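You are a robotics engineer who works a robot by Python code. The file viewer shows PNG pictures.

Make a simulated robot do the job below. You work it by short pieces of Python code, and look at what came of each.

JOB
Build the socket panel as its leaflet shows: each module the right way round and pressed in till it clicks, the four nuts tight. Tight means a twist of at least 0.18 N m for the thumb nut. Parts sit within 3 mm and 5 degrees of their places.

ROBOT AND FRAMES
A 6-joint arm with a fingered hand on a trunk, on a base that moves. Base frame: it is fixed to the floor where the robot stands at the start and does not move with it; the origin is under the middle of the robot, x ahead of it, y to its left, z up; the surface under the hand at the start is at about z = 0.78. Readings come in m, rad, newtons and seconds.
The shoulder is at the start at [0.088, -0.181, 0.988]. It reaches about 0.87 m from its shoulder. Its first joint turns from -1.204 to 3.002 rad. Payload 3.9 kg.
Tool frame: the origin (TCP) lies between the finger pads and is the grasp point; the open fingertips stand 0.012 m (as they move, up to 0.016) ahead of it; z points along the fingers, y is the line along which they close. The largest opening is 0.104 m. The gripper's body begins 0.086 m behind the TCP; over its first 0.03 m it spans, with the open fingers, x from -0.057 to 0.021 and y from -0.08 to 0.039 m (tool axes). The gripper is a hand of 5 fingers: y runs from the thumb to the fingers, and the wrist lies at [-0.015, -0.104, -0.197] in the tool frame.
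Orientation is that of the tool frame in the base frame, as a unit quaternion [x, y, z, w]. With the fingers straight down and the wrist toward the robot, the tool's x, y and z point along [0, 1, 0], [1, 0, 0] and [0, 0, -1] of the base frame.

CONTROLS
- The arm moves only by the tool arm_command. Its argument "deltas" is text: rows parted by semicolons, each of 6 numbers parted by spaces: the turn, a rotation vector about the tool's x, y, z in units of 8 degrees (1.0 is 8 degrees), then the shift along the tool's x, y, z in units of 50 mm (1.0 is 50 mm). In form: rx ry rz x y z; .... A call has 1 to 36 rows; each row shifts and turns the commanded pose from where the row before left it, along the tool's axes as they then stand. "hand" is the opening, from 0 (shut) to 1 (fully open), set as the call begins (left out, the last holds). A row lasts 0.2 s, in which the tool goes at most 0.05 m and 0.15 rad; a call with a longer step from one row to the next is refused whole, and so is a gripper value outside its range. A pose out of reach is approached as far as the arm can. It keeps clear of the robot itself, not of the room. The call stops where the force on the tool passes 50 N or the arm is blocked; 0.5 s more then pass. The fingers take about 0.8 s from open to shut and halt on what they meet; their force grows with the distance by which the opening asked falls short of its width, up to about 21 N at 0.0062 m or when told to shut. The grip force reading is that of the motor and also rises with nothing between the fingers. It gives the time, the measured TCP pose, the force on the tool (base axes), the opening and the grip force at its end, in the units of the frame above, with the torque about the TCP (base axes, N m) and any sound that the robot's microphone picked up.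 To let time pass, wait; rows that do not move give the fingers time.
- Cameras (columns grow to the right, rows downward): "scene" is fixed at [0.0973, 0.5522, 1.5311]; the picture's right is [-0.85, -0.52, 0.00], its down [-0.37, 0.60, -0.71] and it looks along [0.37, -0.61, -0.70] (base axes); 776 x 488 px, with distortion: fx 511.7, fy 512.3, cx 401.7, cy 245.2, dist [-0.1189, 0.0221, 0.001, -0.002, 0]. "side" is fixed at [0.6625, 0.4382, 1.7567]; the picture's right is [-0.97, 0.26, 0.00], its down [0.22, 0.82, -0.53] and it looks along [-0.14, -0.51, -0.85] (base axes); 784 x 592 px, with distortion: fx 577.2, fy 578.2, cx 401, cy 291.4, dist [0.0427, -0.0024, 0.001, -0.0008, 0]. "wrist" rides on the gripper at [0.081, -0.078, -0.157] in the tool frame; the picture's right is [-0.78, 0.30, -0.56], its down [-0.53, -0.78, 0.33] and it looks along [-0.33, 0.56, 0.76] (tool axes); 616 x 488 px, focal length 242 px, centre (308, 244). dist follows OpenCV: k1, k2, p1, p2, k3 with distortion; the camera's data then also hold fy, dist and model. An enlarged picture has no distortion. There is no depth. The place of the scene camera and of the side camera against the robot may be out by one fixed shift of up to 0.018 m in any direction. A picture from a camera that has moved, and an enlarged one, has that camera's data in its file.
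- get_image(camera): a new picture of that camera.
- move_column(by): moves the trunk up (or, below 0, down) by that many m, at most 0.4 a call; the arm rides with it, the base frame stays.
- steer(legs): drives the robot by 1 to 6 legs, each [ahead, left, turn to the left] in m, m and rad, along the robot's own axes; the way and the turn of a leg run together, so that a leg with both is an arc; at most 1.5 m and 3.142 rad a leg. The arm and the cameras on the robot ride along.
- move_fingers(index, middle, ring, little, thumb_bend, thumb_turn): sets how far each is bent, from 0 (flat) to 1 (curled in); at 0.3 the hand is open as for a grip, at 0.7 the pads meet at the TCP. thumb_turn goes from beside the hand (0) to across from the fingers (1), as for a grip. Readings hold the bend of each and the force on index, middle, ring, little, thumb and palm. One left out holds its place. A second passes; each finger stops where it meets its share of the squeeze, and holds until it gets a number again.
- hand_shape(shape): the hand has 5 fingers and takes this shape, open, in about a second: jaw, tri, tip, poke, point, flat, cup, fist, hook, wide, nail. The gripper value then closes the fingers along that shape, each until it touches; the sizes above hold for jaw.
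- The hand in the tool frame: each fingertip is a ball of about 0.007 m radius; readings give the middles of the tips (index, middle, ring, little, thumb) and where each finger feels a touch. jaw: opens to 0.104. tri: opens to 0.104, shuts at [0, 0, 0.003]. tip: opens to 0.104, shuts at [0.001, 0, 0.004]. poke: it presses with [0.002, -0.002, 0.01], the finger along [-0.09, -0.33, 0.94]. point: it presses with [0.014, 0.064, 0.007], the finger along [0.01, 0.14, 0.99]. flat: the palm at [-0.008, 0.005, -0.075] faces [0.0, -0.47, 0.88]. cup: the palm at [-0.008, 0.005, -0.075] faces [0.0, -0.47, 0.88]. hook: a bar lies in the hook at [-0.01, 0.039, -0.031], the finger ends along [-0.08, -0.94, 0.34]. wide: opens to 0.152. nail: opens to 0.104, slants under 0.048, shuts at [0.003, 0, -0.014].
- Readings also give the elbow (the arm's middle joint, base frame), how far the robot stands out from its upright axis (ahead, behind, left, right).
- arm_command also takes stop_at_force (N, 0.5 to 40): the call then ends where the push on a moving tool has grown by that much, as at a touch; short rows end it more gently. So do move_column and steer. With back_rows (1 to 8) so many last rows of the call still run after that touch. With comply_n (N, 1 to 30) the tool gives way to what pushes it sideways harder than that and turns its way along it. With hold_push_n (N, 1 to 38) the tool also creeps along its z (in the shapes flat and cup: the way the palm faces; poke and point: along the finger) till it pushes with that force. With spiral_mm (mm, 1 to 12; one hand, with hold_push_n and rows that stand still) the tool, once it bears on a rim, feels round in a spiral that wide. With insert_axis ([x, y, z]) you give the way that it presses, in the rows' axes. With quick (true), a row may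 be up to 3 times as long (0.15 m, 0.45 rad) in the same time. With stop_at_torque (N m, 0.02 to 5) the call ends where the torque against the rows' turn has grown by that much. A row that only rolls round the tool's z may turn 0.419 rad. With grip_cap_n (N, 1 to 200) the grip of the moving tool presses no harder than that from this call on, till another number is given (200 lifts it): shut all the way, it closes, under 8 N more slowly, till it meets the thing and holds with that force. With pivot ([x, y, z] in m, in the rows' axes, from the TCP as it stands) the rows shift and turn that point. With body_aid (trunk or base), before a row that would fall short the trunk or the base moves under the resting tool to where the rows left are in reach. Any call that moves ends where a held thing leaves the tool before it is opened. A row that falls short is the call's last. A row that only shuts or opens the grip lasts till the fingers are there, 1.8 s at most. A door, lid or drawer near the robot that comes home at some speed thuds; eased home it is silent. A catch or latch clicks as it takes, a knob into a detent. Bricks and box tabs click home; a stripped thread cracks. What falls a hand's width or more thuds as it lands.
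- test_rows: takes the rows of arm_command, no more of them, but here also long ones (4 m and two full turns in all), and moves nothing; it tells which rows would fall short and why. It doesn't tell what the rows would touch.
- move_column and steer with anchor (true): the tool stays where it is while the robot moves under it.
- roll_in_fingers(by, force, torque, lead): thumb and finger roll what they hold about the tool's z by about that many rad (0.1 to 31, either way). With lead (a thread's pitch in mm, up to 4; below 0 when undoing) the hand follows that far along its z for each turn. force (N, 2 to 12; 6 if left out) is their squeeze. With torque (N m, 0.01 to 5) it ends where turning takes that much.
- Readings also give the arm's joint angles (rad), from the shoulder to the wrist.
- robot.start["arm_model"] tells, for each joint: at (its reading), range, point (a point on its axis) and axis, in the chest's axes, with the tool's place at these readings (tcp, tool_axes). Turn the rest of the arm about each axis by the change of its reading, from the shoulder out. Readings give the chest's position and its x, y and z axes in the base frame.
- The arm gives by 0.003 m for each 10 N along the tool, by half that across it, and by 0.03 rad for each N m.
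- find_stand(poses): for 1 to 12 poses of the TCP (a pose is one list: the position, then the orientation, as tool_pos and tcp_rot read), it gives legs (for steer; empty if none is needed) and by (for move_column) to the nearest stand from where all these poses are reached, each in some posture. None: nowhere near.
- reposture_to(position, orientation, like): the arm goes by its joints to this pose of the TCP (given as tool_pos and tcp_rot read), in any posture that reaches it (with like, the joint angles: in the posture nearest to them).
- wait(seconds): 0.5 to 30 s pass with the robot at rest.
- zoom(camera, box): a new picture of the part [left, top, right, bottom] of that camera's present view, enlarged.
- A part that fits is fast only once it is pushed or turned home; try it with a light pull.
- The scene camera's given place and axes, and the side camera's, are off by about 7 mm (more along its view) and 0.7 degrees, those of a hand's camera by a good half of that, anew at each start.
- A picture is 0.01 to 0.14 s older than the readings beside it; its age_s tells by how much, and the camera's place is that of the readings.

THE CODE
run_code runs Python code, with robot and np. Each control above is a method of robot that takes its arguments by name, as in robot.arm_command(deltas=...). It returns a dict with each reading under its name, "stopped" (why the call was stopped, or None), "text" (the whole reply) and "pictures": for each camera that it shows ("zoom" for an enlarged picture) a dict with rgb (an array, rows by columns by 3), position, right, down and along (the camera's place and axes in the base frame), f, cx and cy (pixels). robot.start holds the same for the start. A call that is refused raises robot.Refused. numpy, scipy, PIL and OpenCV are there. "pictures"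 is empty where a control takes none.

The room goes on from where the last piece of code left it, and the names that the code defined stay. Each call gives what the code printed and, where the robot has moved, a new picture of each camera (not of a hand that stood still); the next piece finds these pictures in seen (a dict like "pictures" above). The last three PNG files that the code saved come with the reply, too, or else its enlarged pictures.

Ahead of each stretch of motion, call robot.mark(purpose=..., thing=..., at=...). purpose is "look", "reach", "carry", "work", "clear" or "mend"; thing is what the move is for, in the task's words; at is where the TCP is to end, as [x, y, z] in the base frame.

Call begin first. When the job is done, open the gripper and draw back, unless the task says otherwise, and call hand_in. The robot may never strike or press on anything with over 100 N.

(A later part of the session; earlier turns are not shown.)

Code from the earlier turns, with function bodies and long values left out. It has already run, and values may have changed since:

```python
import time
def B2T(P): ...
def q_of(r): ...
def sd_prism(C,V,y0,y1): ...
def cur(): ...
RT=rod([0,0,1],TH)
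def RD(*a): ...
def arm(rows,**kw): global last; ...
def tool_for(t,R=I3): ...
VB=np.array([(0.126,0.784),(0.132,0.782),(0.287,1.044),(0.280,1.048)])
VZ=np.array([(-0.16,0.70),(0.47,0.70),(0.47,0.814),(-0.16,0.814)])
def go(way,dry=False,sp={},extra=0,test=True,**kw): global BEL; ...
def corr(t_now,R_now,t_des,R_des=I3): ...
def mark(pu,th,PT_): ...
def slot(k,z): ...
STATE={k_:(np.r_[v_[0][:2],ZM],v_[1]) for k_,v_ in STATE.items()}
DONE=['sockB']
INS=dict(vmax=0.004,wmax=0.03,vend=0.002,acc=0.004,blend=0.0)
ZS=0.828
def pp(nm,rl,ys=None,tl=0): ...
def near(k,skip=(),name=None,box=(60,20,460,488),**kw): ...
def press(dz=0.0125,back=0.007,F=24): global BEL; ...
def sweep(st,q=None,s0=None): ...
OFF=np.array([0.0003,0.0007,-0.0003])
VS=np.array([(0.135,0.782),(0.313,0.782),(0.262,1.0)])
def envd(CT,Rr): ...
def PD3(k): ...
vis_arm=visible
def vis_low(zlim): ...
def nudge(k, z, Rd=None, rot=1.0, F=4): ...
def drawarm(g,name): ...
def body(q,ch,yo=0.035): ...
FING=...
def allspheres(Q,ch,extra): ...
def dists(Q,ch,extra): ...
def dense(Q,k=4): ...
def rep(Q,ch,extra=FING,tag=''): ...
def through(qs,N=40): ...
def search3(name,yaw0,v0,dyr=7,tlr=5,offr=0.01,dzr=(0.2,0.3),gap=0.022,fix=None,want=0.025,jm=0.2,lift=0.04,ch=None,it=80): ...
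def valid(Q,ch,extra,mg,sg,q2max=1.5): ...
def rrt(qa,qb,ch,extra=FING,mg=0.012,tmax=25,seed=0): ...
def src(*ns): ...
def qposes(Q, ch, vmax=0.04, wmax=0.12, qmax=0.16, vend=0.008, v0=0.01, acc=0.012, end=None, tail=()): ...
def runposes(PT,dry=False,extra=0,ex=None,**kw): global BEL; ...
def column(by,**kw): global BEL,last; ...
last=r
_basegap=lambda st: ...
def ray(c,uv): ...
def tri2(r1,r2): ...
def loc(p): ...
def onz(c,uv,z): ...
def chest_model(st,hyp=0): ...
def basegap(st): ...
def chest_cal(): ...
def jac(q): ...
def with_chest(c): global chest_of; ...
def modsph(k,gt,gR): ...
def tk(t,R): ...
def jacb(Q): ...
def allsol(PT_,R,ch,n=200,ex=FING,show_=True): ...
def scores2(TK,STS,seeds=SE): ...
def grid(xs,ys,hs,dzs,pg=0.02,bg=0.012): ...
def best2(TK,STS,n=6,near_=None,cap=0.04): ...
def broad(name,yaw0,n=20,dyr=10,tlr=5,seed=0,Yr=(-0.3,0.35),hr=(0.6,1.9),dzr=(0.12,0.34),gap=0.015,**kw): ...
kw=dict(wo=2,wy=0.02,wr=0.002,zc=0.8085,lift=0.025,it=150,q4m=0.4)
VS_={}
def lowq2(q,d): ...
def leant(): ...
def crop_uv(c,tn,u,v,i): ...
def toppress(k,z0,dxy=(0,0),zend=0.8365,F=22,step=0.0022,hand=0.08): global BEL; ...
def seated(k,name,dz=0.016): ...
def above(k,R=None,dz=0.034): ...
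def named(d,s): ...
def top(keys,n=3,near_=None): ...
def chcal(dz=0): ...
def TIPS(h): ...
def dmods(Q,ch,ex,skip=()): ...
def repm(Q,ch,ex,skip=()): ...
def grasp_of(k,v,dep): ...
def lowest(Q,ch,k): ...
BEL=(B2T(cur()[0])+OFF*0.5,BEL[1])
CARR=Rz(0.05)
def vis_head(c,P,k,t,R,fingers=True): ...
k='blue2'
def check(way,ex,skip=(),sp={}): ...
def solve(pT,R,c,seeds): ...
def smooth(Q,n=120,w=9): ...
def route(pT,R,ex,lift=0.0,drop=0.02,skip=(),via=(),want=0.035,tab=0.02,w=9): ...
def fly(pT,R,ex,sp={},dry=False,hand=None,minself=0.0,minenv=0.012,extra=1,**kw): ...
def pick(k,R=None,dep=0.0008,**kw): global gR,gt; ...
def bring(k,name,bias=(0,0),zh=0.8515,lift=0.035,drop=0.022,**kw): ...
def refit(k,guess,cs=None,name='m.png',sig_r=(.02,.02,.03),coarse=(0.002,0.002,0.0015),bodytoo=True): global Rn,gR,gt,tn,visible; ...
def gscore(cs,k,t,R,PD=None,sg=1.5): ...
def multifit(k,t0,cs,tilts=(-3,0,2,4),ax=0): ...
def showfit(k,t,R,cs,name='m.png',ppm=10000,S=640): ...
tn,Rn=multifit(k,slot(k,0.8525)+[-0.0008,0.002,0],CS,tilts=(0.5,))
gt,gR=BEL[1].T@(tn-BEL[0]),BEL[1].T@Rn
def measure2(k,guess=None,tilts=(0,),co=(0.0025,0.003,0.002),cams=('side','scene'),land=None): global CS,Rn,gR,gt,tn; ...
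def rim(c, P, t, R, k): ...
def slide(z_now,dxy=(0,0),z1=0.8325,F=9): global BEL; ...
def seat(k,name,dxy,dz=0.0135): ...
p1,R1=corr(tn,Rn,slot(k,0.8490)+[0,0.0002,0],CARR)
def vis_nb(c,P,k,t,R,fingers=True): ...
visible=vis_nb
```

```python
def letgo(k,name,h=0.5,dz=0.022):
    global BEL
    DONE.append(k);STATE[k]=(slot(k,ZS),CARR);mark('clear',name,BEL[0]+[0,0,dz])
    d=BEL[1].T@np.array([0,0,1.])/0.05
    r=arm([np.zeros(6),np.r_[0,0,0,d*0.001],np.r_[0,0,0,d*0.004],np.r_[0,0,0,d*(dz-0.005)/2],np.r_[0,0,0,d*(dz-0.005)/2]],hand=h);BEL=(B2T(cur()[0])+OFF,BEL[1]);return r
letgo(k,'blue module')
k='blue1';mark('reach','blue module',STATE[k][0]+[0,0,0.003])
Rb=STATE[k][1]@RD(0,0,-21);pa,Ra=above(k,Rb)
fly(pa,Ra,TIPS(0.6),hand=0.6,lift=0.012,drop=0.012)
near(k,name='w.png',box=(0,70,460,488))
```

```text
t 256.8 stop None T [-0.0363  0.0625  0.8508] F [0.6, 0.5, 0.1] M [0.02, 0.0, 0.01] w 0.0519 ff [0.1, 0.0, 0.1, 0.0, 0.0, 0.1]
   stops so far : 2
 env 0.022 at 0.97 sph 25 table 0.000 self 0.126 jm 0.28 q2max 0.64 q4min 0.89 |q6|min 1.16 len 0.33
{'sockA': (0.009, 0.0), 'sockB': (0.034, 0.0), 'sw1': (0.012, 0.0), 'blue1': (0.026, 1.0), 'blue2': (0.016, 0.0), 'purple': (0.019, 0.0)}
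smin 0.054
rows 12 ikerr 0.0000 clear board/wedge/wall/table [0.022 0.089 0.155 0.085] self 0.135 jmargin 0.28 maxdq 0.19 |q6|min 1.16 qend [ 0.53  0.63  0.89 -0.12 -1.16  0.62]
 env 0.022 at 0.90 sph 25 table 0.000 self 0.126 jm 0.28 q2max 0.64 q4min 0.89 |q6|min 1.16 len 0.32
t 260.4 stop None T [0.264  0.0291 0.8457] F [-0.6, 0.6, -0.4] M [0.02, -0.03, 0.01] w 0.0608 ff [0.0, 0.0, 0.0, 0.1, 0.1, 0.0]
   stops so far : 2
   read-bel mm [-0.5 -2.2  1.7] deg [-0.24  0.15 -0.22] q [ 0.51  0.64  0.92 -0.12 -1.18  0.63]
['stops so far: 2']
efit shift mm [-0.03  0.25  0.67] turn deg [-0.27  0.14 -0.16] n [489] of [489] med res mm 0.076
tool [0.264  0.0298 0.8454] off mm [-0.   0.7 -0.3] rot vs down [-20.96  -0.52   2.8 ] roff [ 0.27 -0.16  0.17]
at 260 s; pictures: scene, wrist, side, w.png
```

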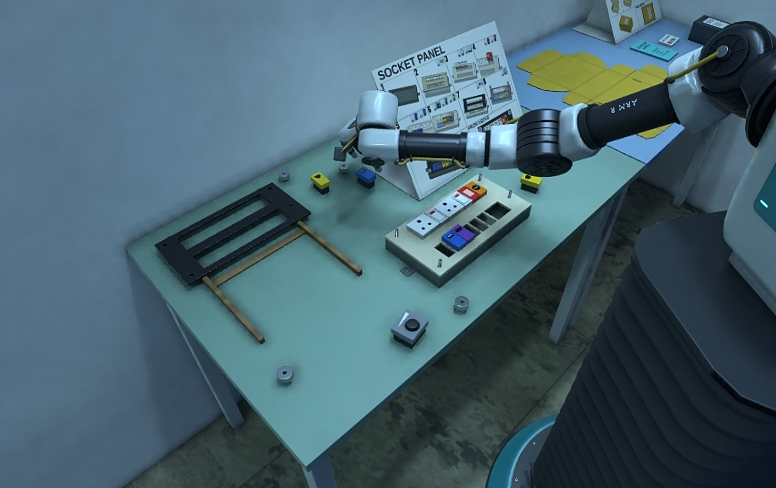

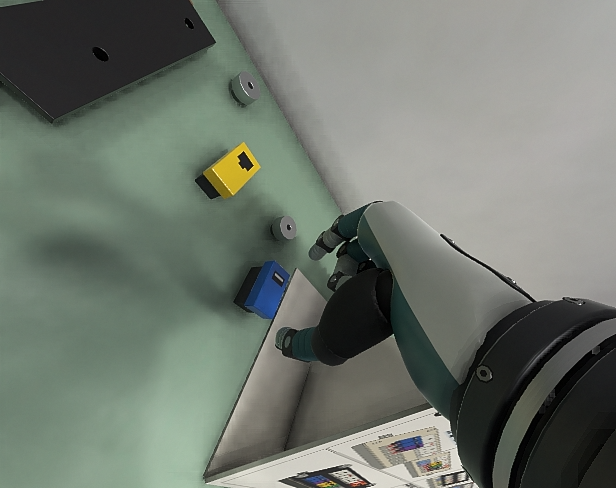

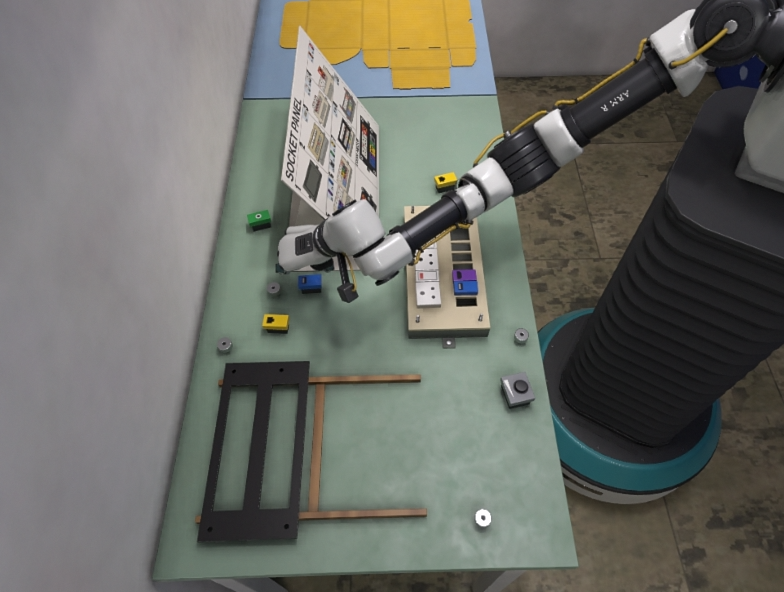

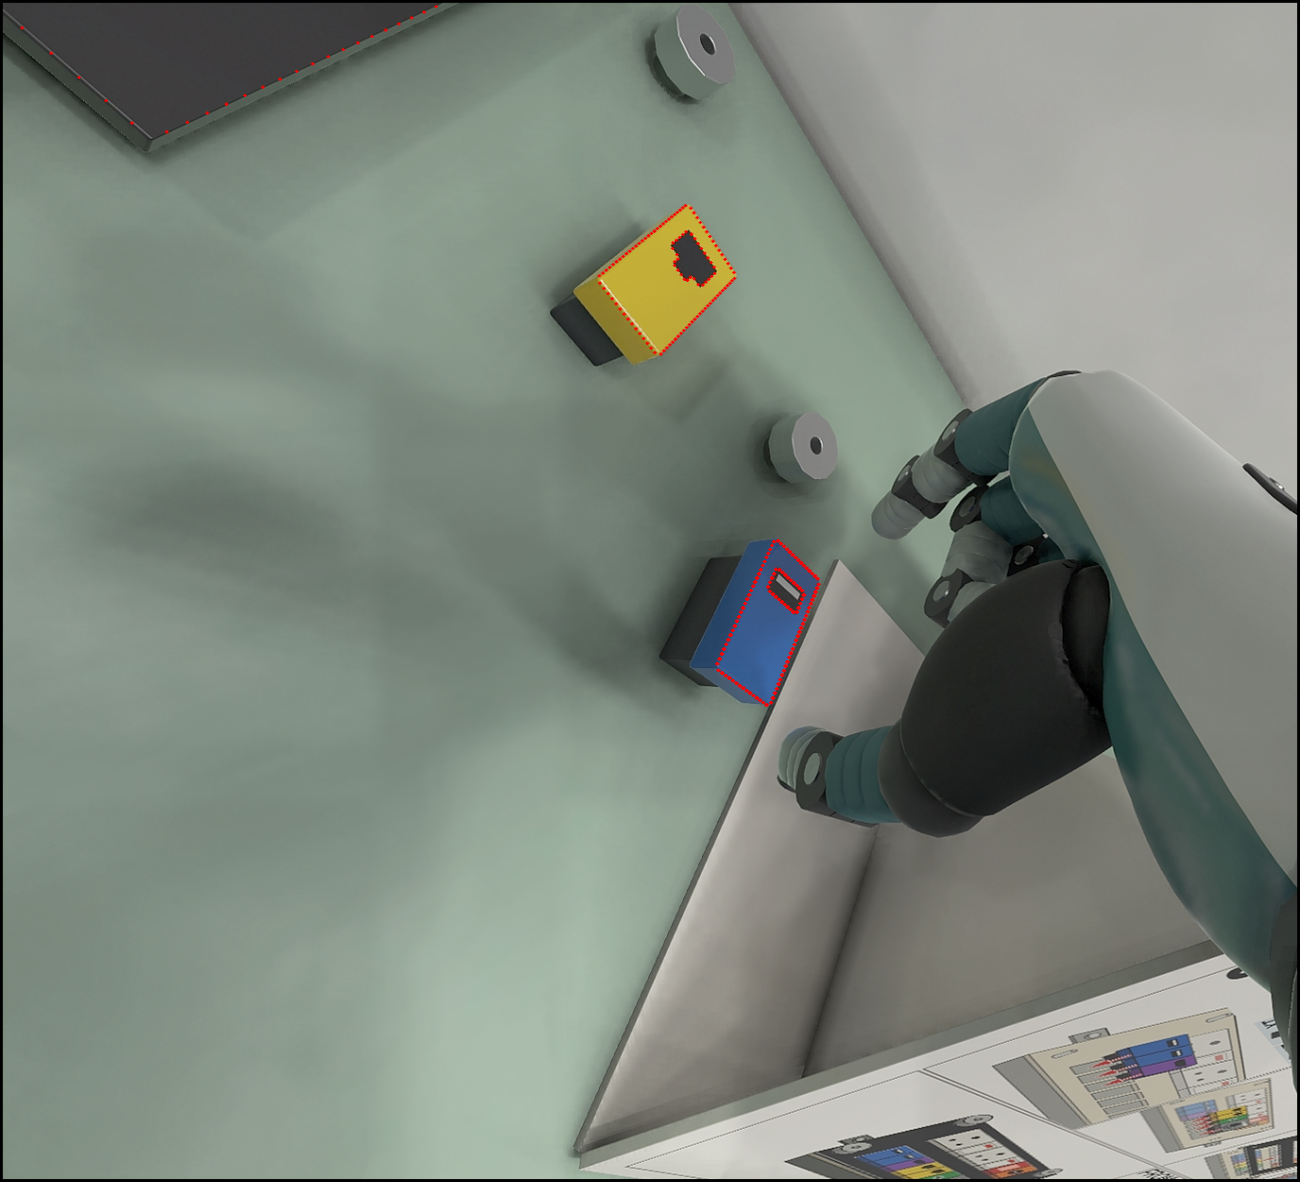

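```python
def bring(k,name,bias=(0,0),zh=0.8525,lift=0.035,drop=0.022,**kw):
    mark('carry',name,slot(k,ZS+0.003));ex=TIPS(0.4)+modsph(k,gt,gR)
    r=fly(*tool_for(slot(k,zh)+[*bias,0],CARR),ex,lift=lift,drop=drop,skip=(k,),**kw);assert r['stopped'] is None
    measure2(k,tilts=(0,))
pick(k,R=Rb,dep=0.0009);bring(k,'blue module',bias=(0,0.0005))
```

```text
rows 4 ikerr 0.0000 clear board/wedge/wall/table [0.023 0.088 0.155 0.053] self 0.162 jmargin 0.70 maxdq 0.05 |q6|min 1.04 qend [ 0.57  0.59  0.74 -0.18 -1.04  0.66]
t 261.4 stop None T [0.2636 0.0331 0.8143] F [0.3, -0.8, 0.1] M [-0.02, -0.01, 0.01] w 0.0608 ff [0.0, 0.0, 0.0, 0.1, 0.0, 0.0]
   stops so far : 2
   read-bel mm [-0.4  0.9  1.1] deg [-0.22  0.14 -0.29]
t 263.2 stop None T [0.2629 0.034  0.8144] F [0.4, -0.2, -0.6] M [0.01, -0.01, -0.03] w 0.0361 ff [19.2, 0.1, 0.0, 0.0, 19.3, 0.0]
   mean force : [0.12, -0.06, 0.11]
   touch : [[-0.001, 0.0205, 0.0038], None, None, None, [0.0004, -0.0235, 0.0036]]
   stops so far : 2
   tips [[-0.0011, 0.0247, 0.0036], [-0.0095, -0.0039, -0.0533], [0.0001, -0.029, 0.003]] gripF 21.2
 env 0.024 at 0.06 sph 23 table -0.041 self 0.028 jm 0.16 q2max 0.64 q4min 0.77 |q6|min 1.07 len 0.38
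{'sockA': (0.018, 1.0), 'sw1': (0.036, 0.66), 'blue2': (0.001, 1.0), 'purple': (0.027, 1.0)}
smin 0.058
rows 14 ikerr 0.0000 clear board/wedge/wall/table [0.024 0.089 0.155 0.068] self 0.028 jmargin 0.16 maxdq 0.15 |q6|min 1.12 qend [ 0.01  0.14  1.93 -0.6  -1.78  0.73]
 env 0.024 at 0.07 sph 23 table -0.041 self 0.028 jm 0.16 q2max 0.64 q4min 0.77 |q6|min 1.07 len 0.38
t 267.3 stop None T [-0.0357  0.0942  0.8536] F [0.3, 0.1, -0.9] M [0.01, 0.01, 0.0] w 0.0361 ff [20.4, 0.1, 0.0, 0.0, 20.3, 0.1]
   touch : [[-0.0009, 0.022, 0.0039], None, None, None, [0.0011, -0.0238, 0.0026]]
   stops so far : 2
   read-bel mm [-0.2  1.5 -1.6] deg [-0.23 -0.23 -0.28] q [ 0.02  0.13  1.9  -0.61 -1.77  0.74]
['stops so far: 2']
efit shift mm [-0.46 -1.29  0.5 ] turn deg [ 0.   -0.08 -0.05] n [788] of [861] med res mm 0.196
tool [-0.0355  0.0965  0.853 ] off mm [ 0.3  2.3 -0.6] rot vs down [-21.18  -0.1   -0.23] roff [0.05 0.09 0.1 ]
efit shift mm [-0.04  0.12  0.05] turn deg [-0.39 -0.41 -0.47] n [78, 33, 133] of [79, 33, 139] med res mm 0.088
module z 0.8506 off slot mm [0.04 3.7 ] bottom [0.32 3.4 ] deg [-0.58 -0.55 -0.64] gt [-0.0002 -0.      0.0027]
at 267 s; pictures: scene, wrist, side, m.png
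```

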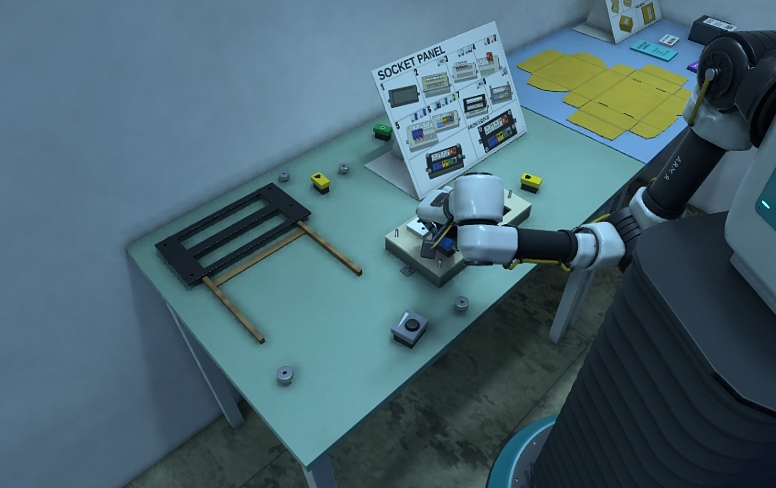

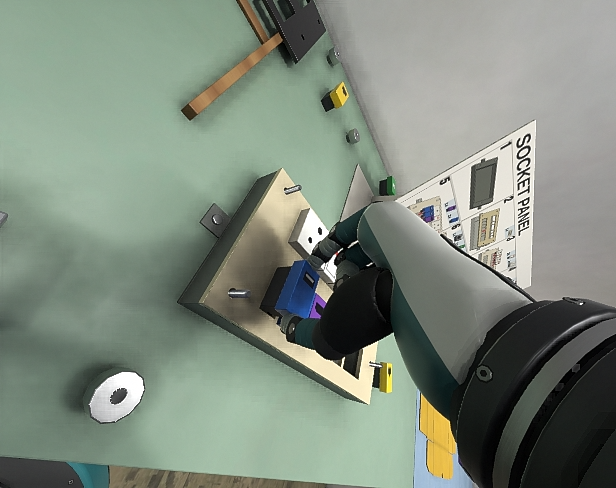

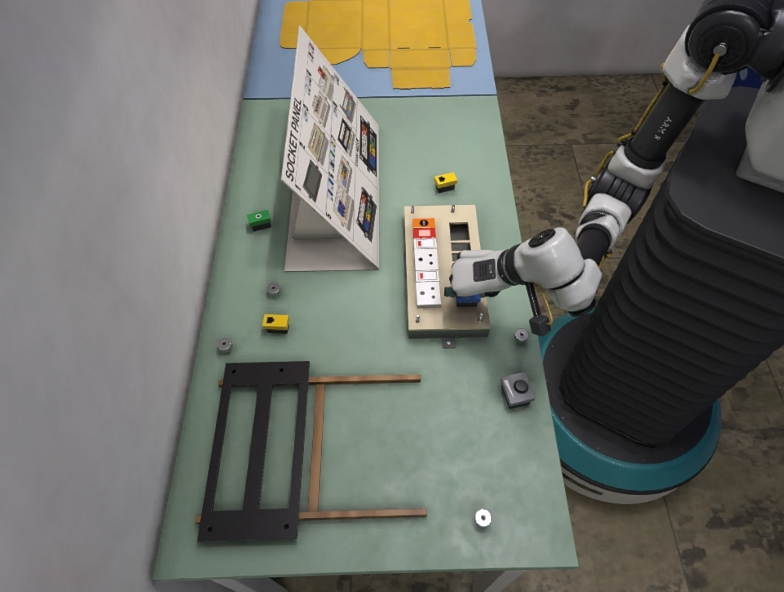

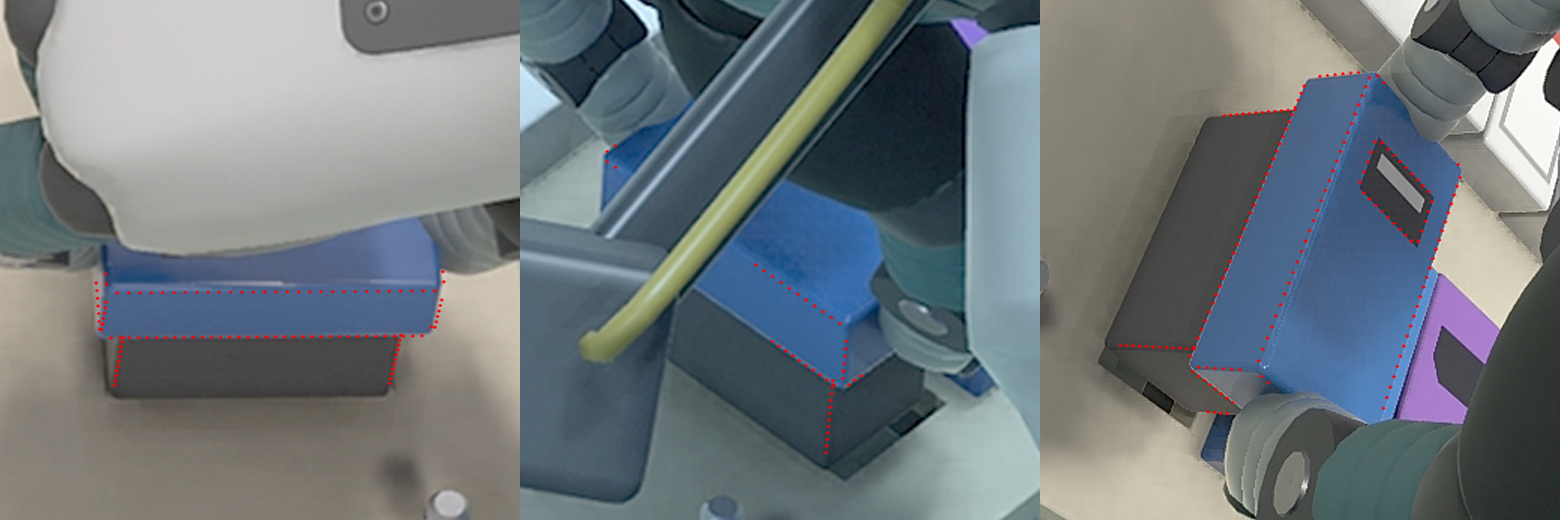

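```python
nudge(k,0.8497,F=5);measure2(k)
```

```text
rows 2 ikerr 0.0000 clear board/wedge/wall/table [0.179 0.231 0.453 0.093] self 0.030 jmargin 0.25 maxdq 0.01 |q6|min 1.76 qend [ 0.01  0.16  1.9  -0.57 -1.76  0.75]
t 268.1 stop None T [-0.0344  0.0912  0.8539] F [0.5, 0.8, -0.2] M [0.0, 0.01, 0.02] w 0.0361 ff [20.4, 0.1, 0.1, 0.0, 20.4, 0.0]
   touch : [[0.0003, 0.0221, 0.0039], None, None, None, [0.001, -0.0228, 0.0024]]
   stops so far : 2
   read-bel mm [1.4 0.7 1.2] deg [ 0.05 -0.04 -0.18]
efit shift mm [ 0.51 -0.43 -0.6 ] turn deg [ 0.06 -0.14  0.02] n [790] of [862] med res mm 0.186
tool [-0.035   0.0926  0.8529] off mm [-0.6  1.5 -1. ] rot vs down [-20.6    0.38   0.42] roff [-0.04  0.07  0.09]
efit shift mm [-0.09  0.14  0.14] turn deg [-0.23 -0.06  0.07] n [79, 32, 138] of [79, 32, 139] med res mm 0.129
module z 0.8506 off slot mm [0.44 0.03] bottom [ 0.45 -0.09] deg [-0.22 -0.02 -0.02] gt [-0.0001 -0.0001  0.0025]
at 268 s; pictures: scene, wrist, side, m.png
```

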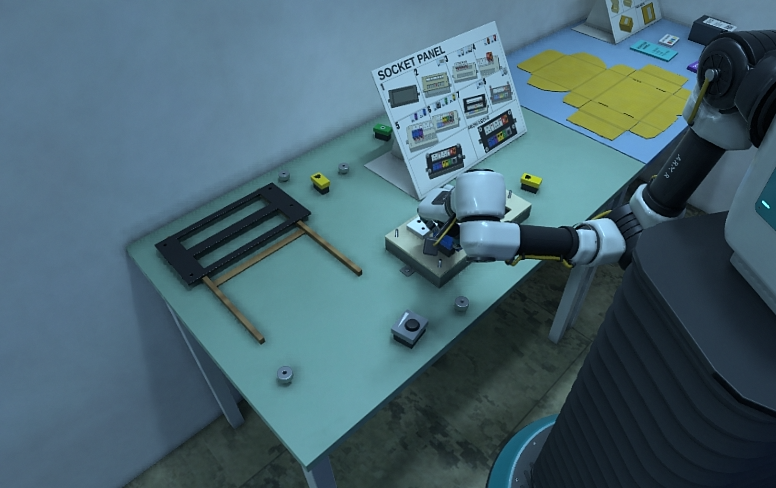

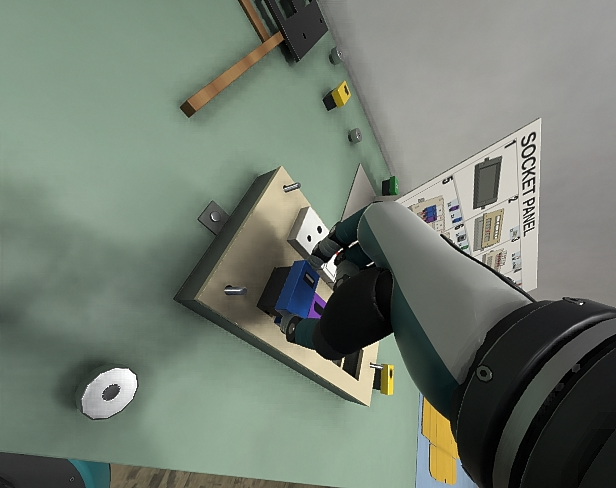

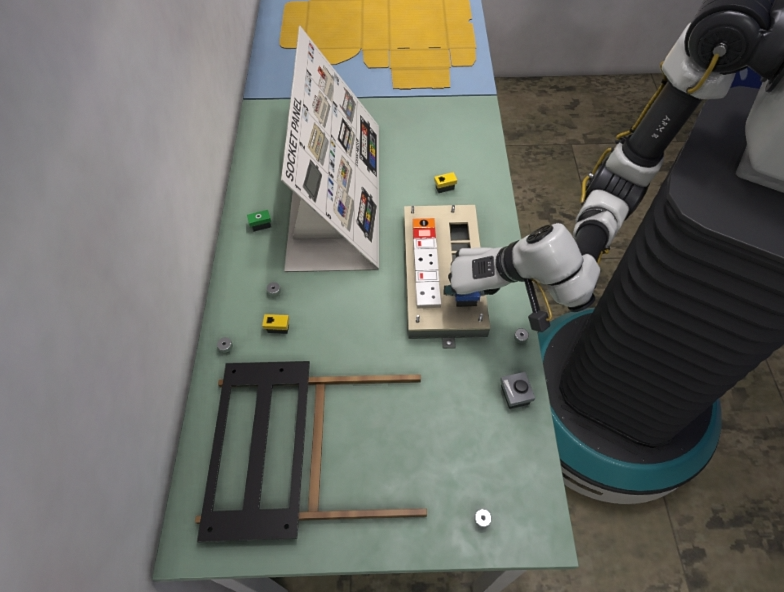

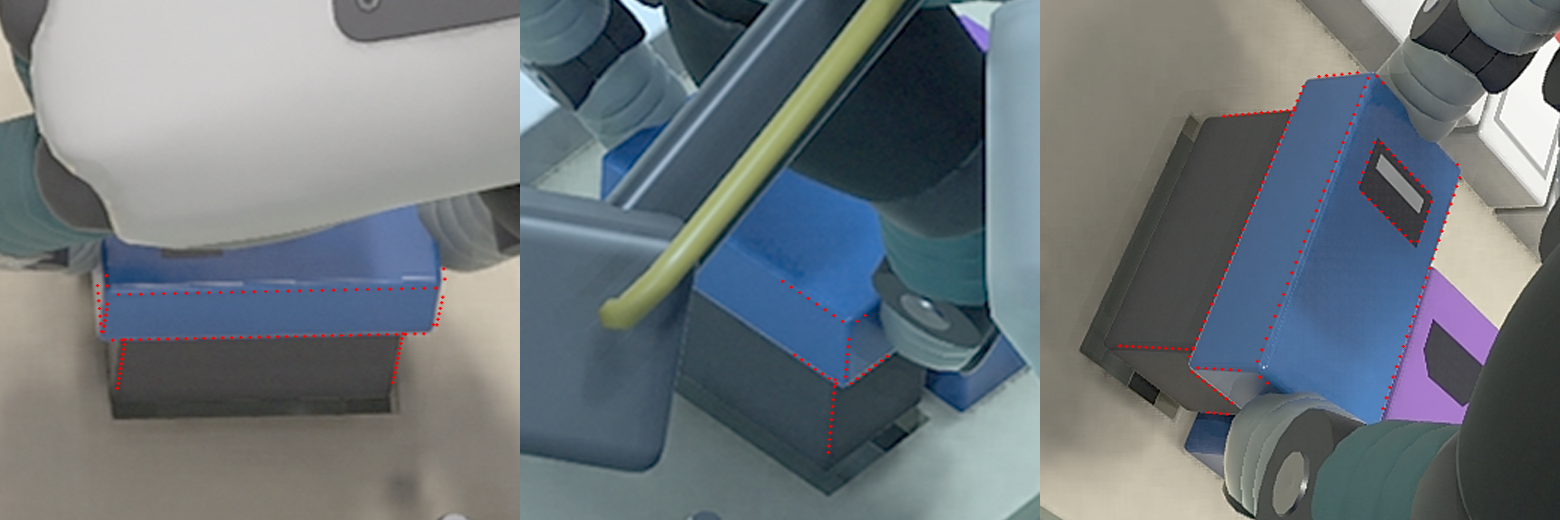

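```python
seat(k,'blue module',(-0.0005,0.0001),dz=0.0145)
```

```text
t 270.2 stop None T [-0.0366  0.0907  0.8369] F [0.8, 1.2, 3.6] M [-0.03, -0.01, -0.03] w 0.0365 ff [21.2, 0.1, 0.0, 0.1, 20.9, 0.1]
   touch : [[0.0003, 0.0219, 0.0037], None, None, None, [-0.0006, -0.023, 0.003]]
   stops so far : 2
['stops so far: 2']
t 272.9 stop None T [-0.0362  0.0914  0.8298] F [1.2, 1.3, 6.3] M [0.01, -0.1, 0.04] w 0.037 ff [23.3, 0.0, 0.0, 0.0, 20.5, 0.1]
   touch : [[-0.0001, 0.0218, 0.0045], None, None, None, [-0.0009, -0.0231, 0.0029]]
   heard : snap
   stops so far : 2
['heard: snap', 'stops so far: 2']
efit shift mm [ 0.5  -0.83  0.05] turn deg [-0.05  0.03  0.02] n [663] of [686] med res mm 0.144
tool [-0.0354  0.0935  0.8304] off mm [0.8 2.1 0.6] rot vs down [-20.45  -0.03   0.29] roff [0.13 0.09 0.13]
efit shift mm [0.03 0.08 0.63] turn deg [-0.53  0.08  1.01] n [57, 25, 112] of [57, 25, 112] med res mm 0.083
module z 0.8288 off slot mm [0.03 0.08] bottom [-0.01 -0.2 ] deg [-0.53  0.08  1.01] gt [-0.0012 -0.0001  0.0021]
at 273 s; pictures: scene, wrist, side, m.png
```

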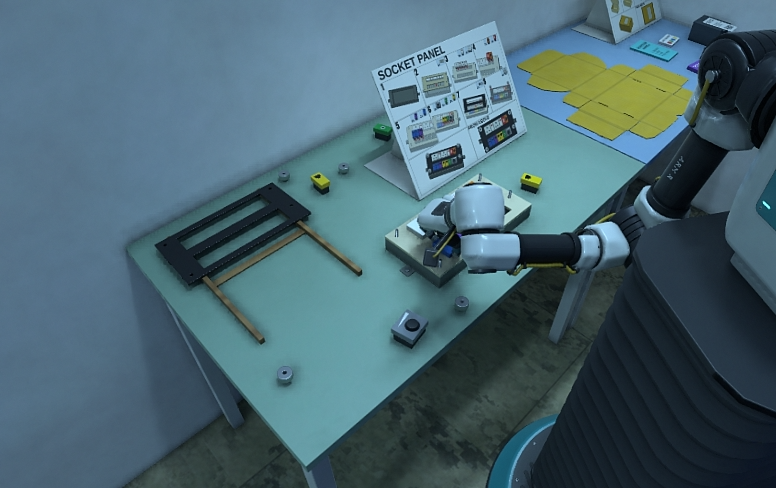

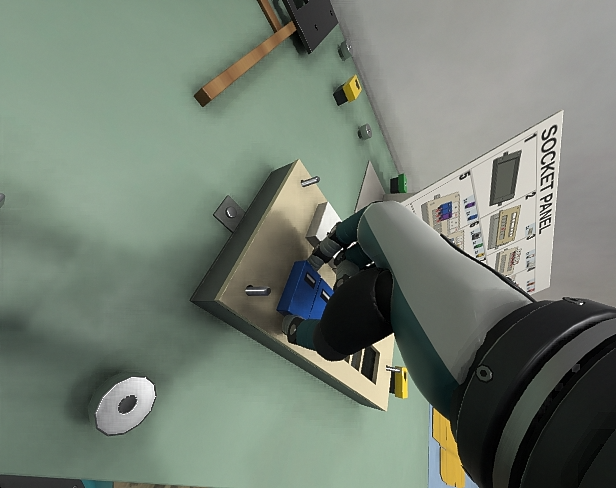

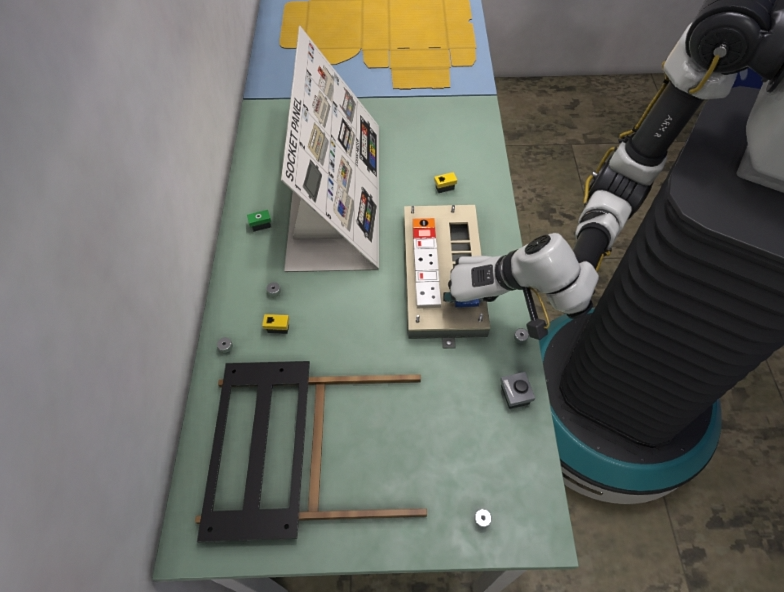

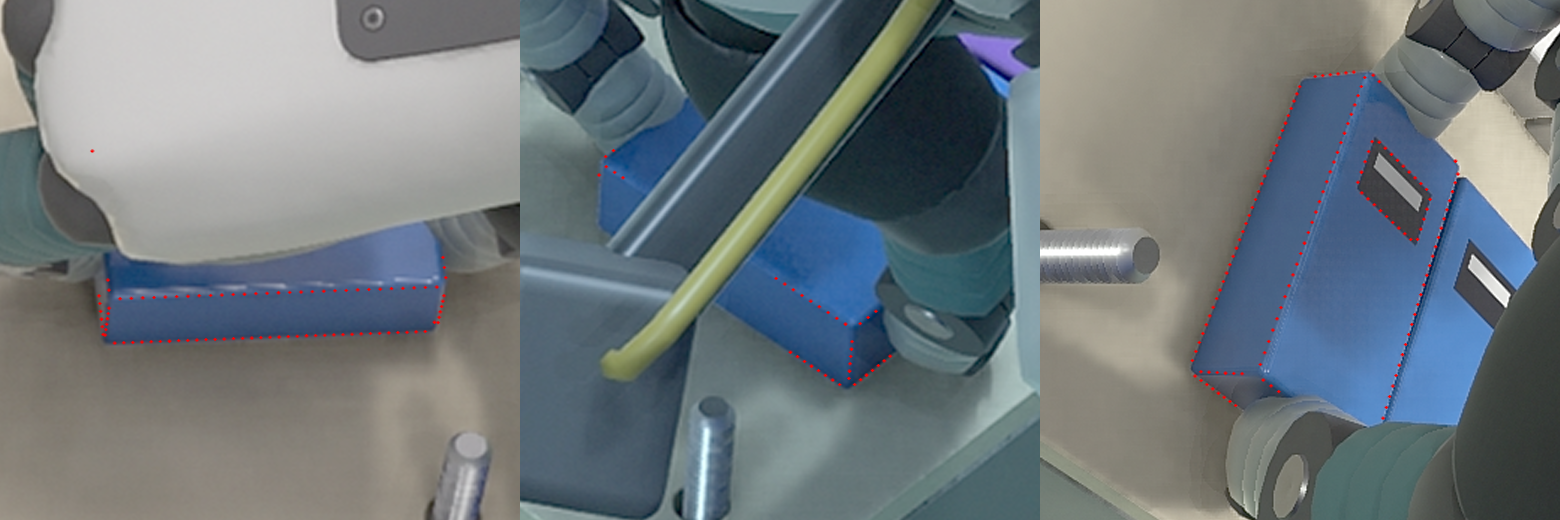

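```python
letgo(k,'blue module')
c=chcal()
for nm,rl in(('yel1',0),('yel1',-8),('dim',0)):
    for key,(P_,R_) in pp(nm,rl).items():
        U=allsol(np.array(P_),RT.T@R_,c,n=60,ex=TIPS(0.5),show_=False);U=[q for q in U if q[4]<-0.2 and jac(q)[0]<0 and q[1]<1.5]
        for q in U: e,t_,sf,tp=dists(q[None],c,TIPS(0.5));print(nm,rl,key,q.round(2),'env %.3f tab %.3f self %.3f smin %.3f'%(e.min(),t_[0,:30].min(),sf.min(),jac(q)[1]))
        if not len(U): print(nm,rl,key,'none')
```

```text
t 275.4 stop None T [-0.0359  0.0903  0.8508] F [0.0, 0.0, -0.6] M [-0.02, 0.01, -0.01] w 0.0522 ff [0.0, 0.0, 0.0, 0.1, 0.0, 0.1]
   stops so far : 2
none
yel1 0 p none
none
yel1 0 pu none
yel1 0 s [-0.63  0.78  2.22 -0.05 -1.39  1.57] env 0.124 tab 0.058 self 0.148 smin 0.039
none
yel1 0 u none
none
yel1 -8 p none
none
yel1 -8 pu none
yel1 -8 s [-0.46  0.58  2.18 -0.15 -1.57  1.27] env 0.124 tab 0.058 self 0.145 smin 0.056
yel1 -8 u [-0.49  0.72  2.28 -0.04 -1.66  1.37] env 0.137 tab 0.093 self 0.145 smin 0.035
dim 0 p [ 0.08 -0.24  1.75 -0.69 -1.33  0.77] env 0.303 tab 0.062 self -0.091 smin 0.112
dim 0 pu [ 0.11 -0.27  1.84 -0.7  -1.42  0.69] env 0.314 tab 0.099 self -0.081 smin 0.110
none
dim 0 s none
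none
dim 0 u none
at 275 s; pictures: scene, wrist, side
```

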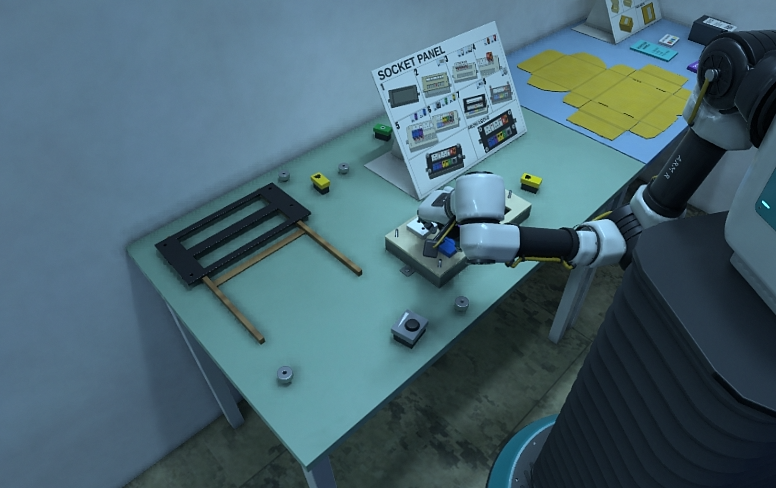

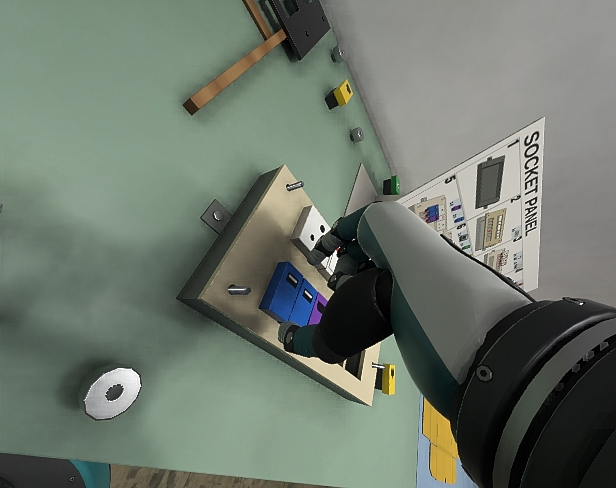

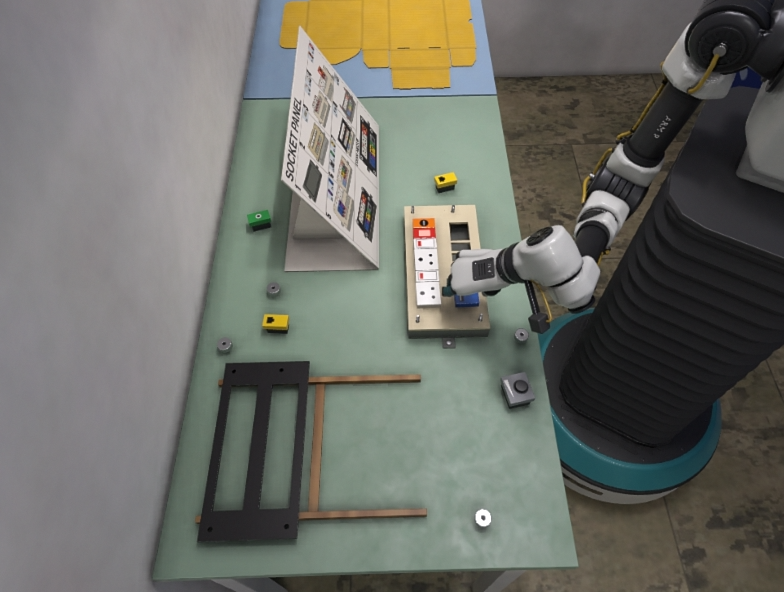

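```python
t0=time.time()
STS=grid(np.arange(-0.56,-0.36,0.025),np.arange(-0.33,0.12,0.04),np.arange(0.9,1.95,0.1),[0.25,0.31]);print(len(STS))
T6={}
for nm in('yel1','yel2','dim'):
    for rl in(0,-10,-20):
        T6.update(named(pp(nm,rl),'%s%d'%(nm,rl)))
S6,_=scores2(T6,STS);print(time.time()-t0)
def sc(nm,keys=('p','pu','s','u')): 
    a=np.array([np.min([S6['%s%d%s'%(nm,rl,k_)] for k_ in keys],0) for rl in(0,-10,-20)]);return a.max(0),np.array([0,-10,-20])[a.argmax(0)]
for combo in(('yel1',),('yel2',),('dim',),('yel1','dim'),('yel2','dim'),('yel1','yel2'),('yel1','yel2','dim')):
    m=np.min([sc(n)[0] for n in combo],0);print(combo)
    for dz in(0.25,0.31):
        for i in np.argsort(-np.where(STS[:,3]==dz,m,-9))[:2]: print('   ',STS[i].round(3),m[i].round(3),[int(sc(n)[1][i]) for n in combo])
```

```text
1732
29.612993001937866
('yel1',)
    [-0.46  0.03  1.    0.25] 0.025 [-20]
    [-0.46  0.07  0.9   0.25] 0.023 [-20]
    [-0.435 -0.13   1.4    0.31 ] 0.037 [0]
    [-0.435 -0.09   1.3    0.31 ] 0.034 [0]
('yel2',)
    [-0.56 -0.33  1.1   0.25] 0.045 [-20]
    [-0.56 -0.29  1.1   0.25] 0.035 [-20]
    [-0.56 -0.33  1.2   0.31] 0.055 [-20]
    [-0.56 -0.33  1.1   0.31] 0.047 [-20]
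('dim',)
    [-0.56 -0.25  1.3   0.25] 0.035 [0]
    [-0.56 -0.21  1.2   0.25] 0.033 [0]
    [-0.51 -0.25  1.4   0.31] 0.048 [0]
    [-0.535 -0.25   1.4    0.31 ] 0.047 [0]
('yel1', 'dim')
    [-0.41 -0.25  1.5   0.25] 0.01 [0, 0]
    [-0.385 -0.25   1.6    0.25 ] 0.002 [0, 0]
    [-0.41 -0.21  1.7   0.31] 0.018 [0, -10]
    [-0.435 -0.21   1.7    0.31 ] 0.017 [0, -10]
('yel2', 'dim')
    [-0.56 -0.25  1.1   0.25] 0.019 [-20, 0]
    [-0.51 -0.29  1.3   0.25] 0.009 [-20, 0]
    [-0.535 -0.25   1.3    0.31 ] 0.029 [-20, 0]
    [-0.535 -0.21   1.2    0.31 ] 0.029 [-20, 0]
('yel1', 'yel2')
    [-0.41 -0.25  1.4   0.25] -0.025 [0, -20]
    [-0.41 -0.21  1.3   0.25] -0.057 [0, -20]
    [-0.41 -0.21  1.5   0.31] -0.005 [0, -20]
    [-0.385 -0.21   1.5    0.31 ] -0.017 [0, -20]
('yel1', 'yel2', 'dim')
    [-0.41 -0.25  1.4   0.25] -0.025 [0, -20, 0]
    [-0.41 -0.21  1.3   0.25] -0.057 [0, -20, 0]
    [-0.41 -0.21  1.5   0.31] -0.005 [0, -20, -10]
    [-0.385 -0.21   1.5    0.31 ] -0.017 [0, -20, -10]
at 275 s; pictures: none, as the robot has not moved
```

```python
kw2=dict(kw,zc=0.8095,lift=0.022)
for dzr in((0.251,0.253),(0.2,0.3)):
    for tl,off in((2,0.008),(4,0.008)):
        v=search4('green',90,VS_['green','free'],dyr=11,tlr=tl,offr=off,gap=0.016,dzr=dzr,**kw2);print('    ',dzr,v[:4].round(4),np.round(jac(v[4:10]),3))
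        VS_['g',dzr,tl]=v
v=VS_['g',(0.251,0.253),2];c_=chest_model(v[:4]);L,Rr,C,R2,tp=allspheres(np.array([v[4:10],v[15:]]),c_,FING);e=envd(C.reshape(-1,3),np.tile(R2,2)).reshape(4,2,-1)
for w,nm in enumerate(('board','wedge','wall')): print(nm,[(int(i),round(float(e[w,0,i]),3)) for i in np.argsort(e[w,0])[:4]])
print(C[0,30])
```

```text
ok green 90 cl 0.018 st [-0.37 -0.25  1.5   0.25] q [-0.36  1.29  0.58  2.48 -1.07 -2.08] tilt/roll/dyaw [  2. -16.  11.] off 0.008
    hover q [-0.55  1.42  0.78  2.48 -1.01 -2.03]
     (0.251, 0.253) [-0.3672 -0.2466  1.5019  0.251 ] [-0.973  0.019]
ok green 90 cl 0.018 st [-0.37 -0.25  1.5   0.25] q [-0.38  1.3   0.63  2.44 -1.04 -2.03] tilt/roll/dyaw [  4. -15.  11.] off 0.008
    hover q [-0.54  1.42  0.78  2.46 -1.   -2.04]
     (0.251, 0.253) [-0.3675 -0.2469  1.4999  0.251 ] [-1.021  0.02 ]
ok green 90 cl 0.018 st [-0.37 -0.25  1.47  0.23] q [-0.38  1.34  0.65  2.49 -1.05 -2.03] tilt/roll/dyaw [  2. -16.  11.] off 0.008
    hover q [-0.53  1.46  0.8   2.47 -1.02 -2.02]
     (0.2, 0.3) [-0.3714 -0.2508  1.4742  0.2301] [-1.029  0.02 ]
ok green 90 cl 0.018 st [-0.37 -0.25  1.47  0.23] q [-0.39  1.35  0.69  2.45 -1.03 -1.98] tilt/roll/dyaw [  4. -15.  11.] off 0.008
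    hover q [-0.51  1.46  0.82  2.43 -1.01 -1.98]
     (0.2, 0.3) [-0.3717 -0.2512  1.4719  0.2295] [-1.035  0.021]
board [(13, 0.02), (14, 0.021), (12, 0.029), (15, 0.037)]
wedge [(30, 0.018), (34, 0.044), (27, 0.046), (38, 0.051)]
wall [(18, 0.018), (16, 0.025), (19, 0.026), (17, 0.029)]
[ 0.3157 -0.2549  0.9487]
at 275 s; pictures: none, as the robot has not moved
```

```python
def envd(CT,Rr):
    return np.stack([sd_prism(CT,VB,-0.428,-0.006)-Rr,np.minimum(sd_prism(CT,VS,-0.345,-0.333),sd_prism(CT,VS,-0.098,-0.086))-Rr,0.467-CT[:,0]-Rr,sd_prism(CT,VZ,-1.5,0.543)-Rr])
for gap in(0.018,0.024):
    v=search4('green',90,VS_['g',(0.251,0.253),2],dyr=10,tlr=2,offr=0.006,gap=gap,dzr=(0.251,0.253),**kw2);print('    ',gap,v[:4].round(4),np.round(jac(v[4:10]),3),_basegap(v).round(3));VS_['gg',gap]=v
VG=VS_['gg',0.018]
Rp=RD(92,0,np.degrees(VG[11]))
for st in(VG[:4],(-0.535,-0.25,1.3,0.31)):
    print(st)
    for z in(0.83,0.88): allsol(np.array([-0.036+VG[13],-0.039,z]),Rp,chest_model(st),n=80)
sweep(VG[:4]);print(q_of(last))
```

```text
ok green 90 cl 0.023 st [-0.37 -0.24  1.51  0.25] q [-0.57  1.34  0.68  2.66 -0.95 -1.87] tilt/roll/dyaw [ 2. -9. -1.] off -0.002
    hover q [-0.7   1.46  0.78  2.66 -0.95 -1.93]
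     0.018 [-0.3673 -0.2439  1.5135  0.253 ] [-1.1    0.023] [0.043 0.077 0.476]
ok green 90 cl 0.022 st [-0.37 -0.24  1.53  0.25] q [-0.54  1.32  0.6   2.66 -1.   -1.92] tilt/roll/dyaw [  2. -10.   0.] off 0.001
    hover q [-0.72  1.46  0.76  2.66 -0.95 -1.93]
     0.024 [-0.3704 -0.2385  1.5321  0.253 ] [-1.028  0.021] [0.049 0.084 0.472]
[-0.3673 -0.2439  1.5135  0.253 ]
   [-0.95  0.73  2.38 -0.1  -0.83  0.63] env 0.152 tab 0.058 self 0.087 det -0.50 smin 0.026
none
(-0.535, -0.25, 1.3, 0.31)
   [-0.49  1.09  1.57 -1.9   0.42  2.66] env 0.152 tab 0.058 self 0.223 det 1.05 smin 0.037
   [-0.52  0.88  1.91  0.6  -0.63  0.01] env 0.152 tab 0.058 self 0.198 det -1.49 smin 0.070
   [-1.01  1.6   1.79 -0.62 -0.19  1.86] env 0.175 tab 0.108 self 0.242 det 0.10 smin 0.005
   [-0.75  1.23  2.    0.4  -0.45  0.54] env 0.175 tab 0.108 self 0.236 det -0.34 smin 0.016
sweep min [0.122 0.183 0.379 0.065 0.018 0.018] tcp path [[-0.034, 0.101, 0.86], [-0.013, 0.088, 0.86], [0.01, 0.078, 0.86], [0.034, 0.072, 0.86]]
[ 0.003  0.148  1.915 -0.583 -1.766  0.742]
at 275 s; pictures: none, as the robot has not moved
```

```python
VG=VS_['gg',0.024]
Rp=RD(90,0,-10);TG={'gs':((-0.036,-0.039,0.83),RT@Rp),'gu':((-0.036,-0.039,0.875),RT@Rp)}
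t0=time.time()
STS=grid(np.arange(-0.62,-0.40,0.025),np.arange(-0.36,-0.16,0.03),np.arange(1.0,1.6,0.075),[0.31,0.335]);print(len(STS))
T6=dict(TG)
for nm,rls in(('yel2',(-10,-20,-28)),('dim',(0,-10))):
    for rl in rls: T6.update(named(pp(nm,rl),'%s%d'%(nm,rl)))
S6,_=scores2(T6,STS);print(time.time()-t0)
def sc(nm,rls,keys=('p','pu','s','u')): 
    a=np.array([np.min([S6['%s%d%s'%(nm,rl,k_)] for k_ in keys],0) for rl in rls]);return a.max(0),np.array(rls)[a.argmax(0)]
g_=np.minimum(S6['gs'],S6['gu']);y_,yr=sc('yel2',(-10,-20,-28));d_,dr=sc('dim',(0,-10))
for nm,m in(('g',g_),('gy',np.minimum(g_,y_)),('gyd',np.minimum.reduce([g_,y_,d_]))):
    print(nm)
    for i in np.argsort(-m)[:4]: print('   ',STS[i].round(3),g_[i].round(3),y_[i].round(3),yr[i],d_[i].round(3),dr[i])
```

```text
1088
12.217972040176392
g
    [-0.545 -0.36   1.15   0.31 ] 0.089 0.047 -20 -1.0 0
    [-0.57  -0.33   1.075  0.31 ] 0.089 0.046 -20 -1.0 0
    [-0.595 -0.3    1.     0.31 ] 0.088 0.045 -20 -1.0 0
    [-0.57 -0.36  1.15  0.31] 0.087 0.054 -10 -1.0 0
gy
    [-0.62  -0.3    1.15   0.335] 0.072 0.069 -10 -1.0 0
    [-0.595 -0.33   1.225  0.335] 0.074 0.068 -10 -1.0 0
    [-0.62 -0.33  1.15  0.31] 0.078 0.068 -10 -1.0 0
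    [-0.62  -0.27   1.15   0.335] 0.07 0.067 -20 -1.0 0
gyd
    [-0.595 -0.18   1.15   0.335] 0.045 0.051 -28 0.04 0
    [-0.57  -0.21   1.225  0.335] 0.039 0.041 -28 0.038 0
    [-0.52  -0.24   1.3    0.335] 0.04 0.036 -20 0.038 0
    [-0.545 -0.21   1.225  0.335] 0.041 0.041 -20 0.036 0
at 275 s; pictures: none, as the robot has not moved
```

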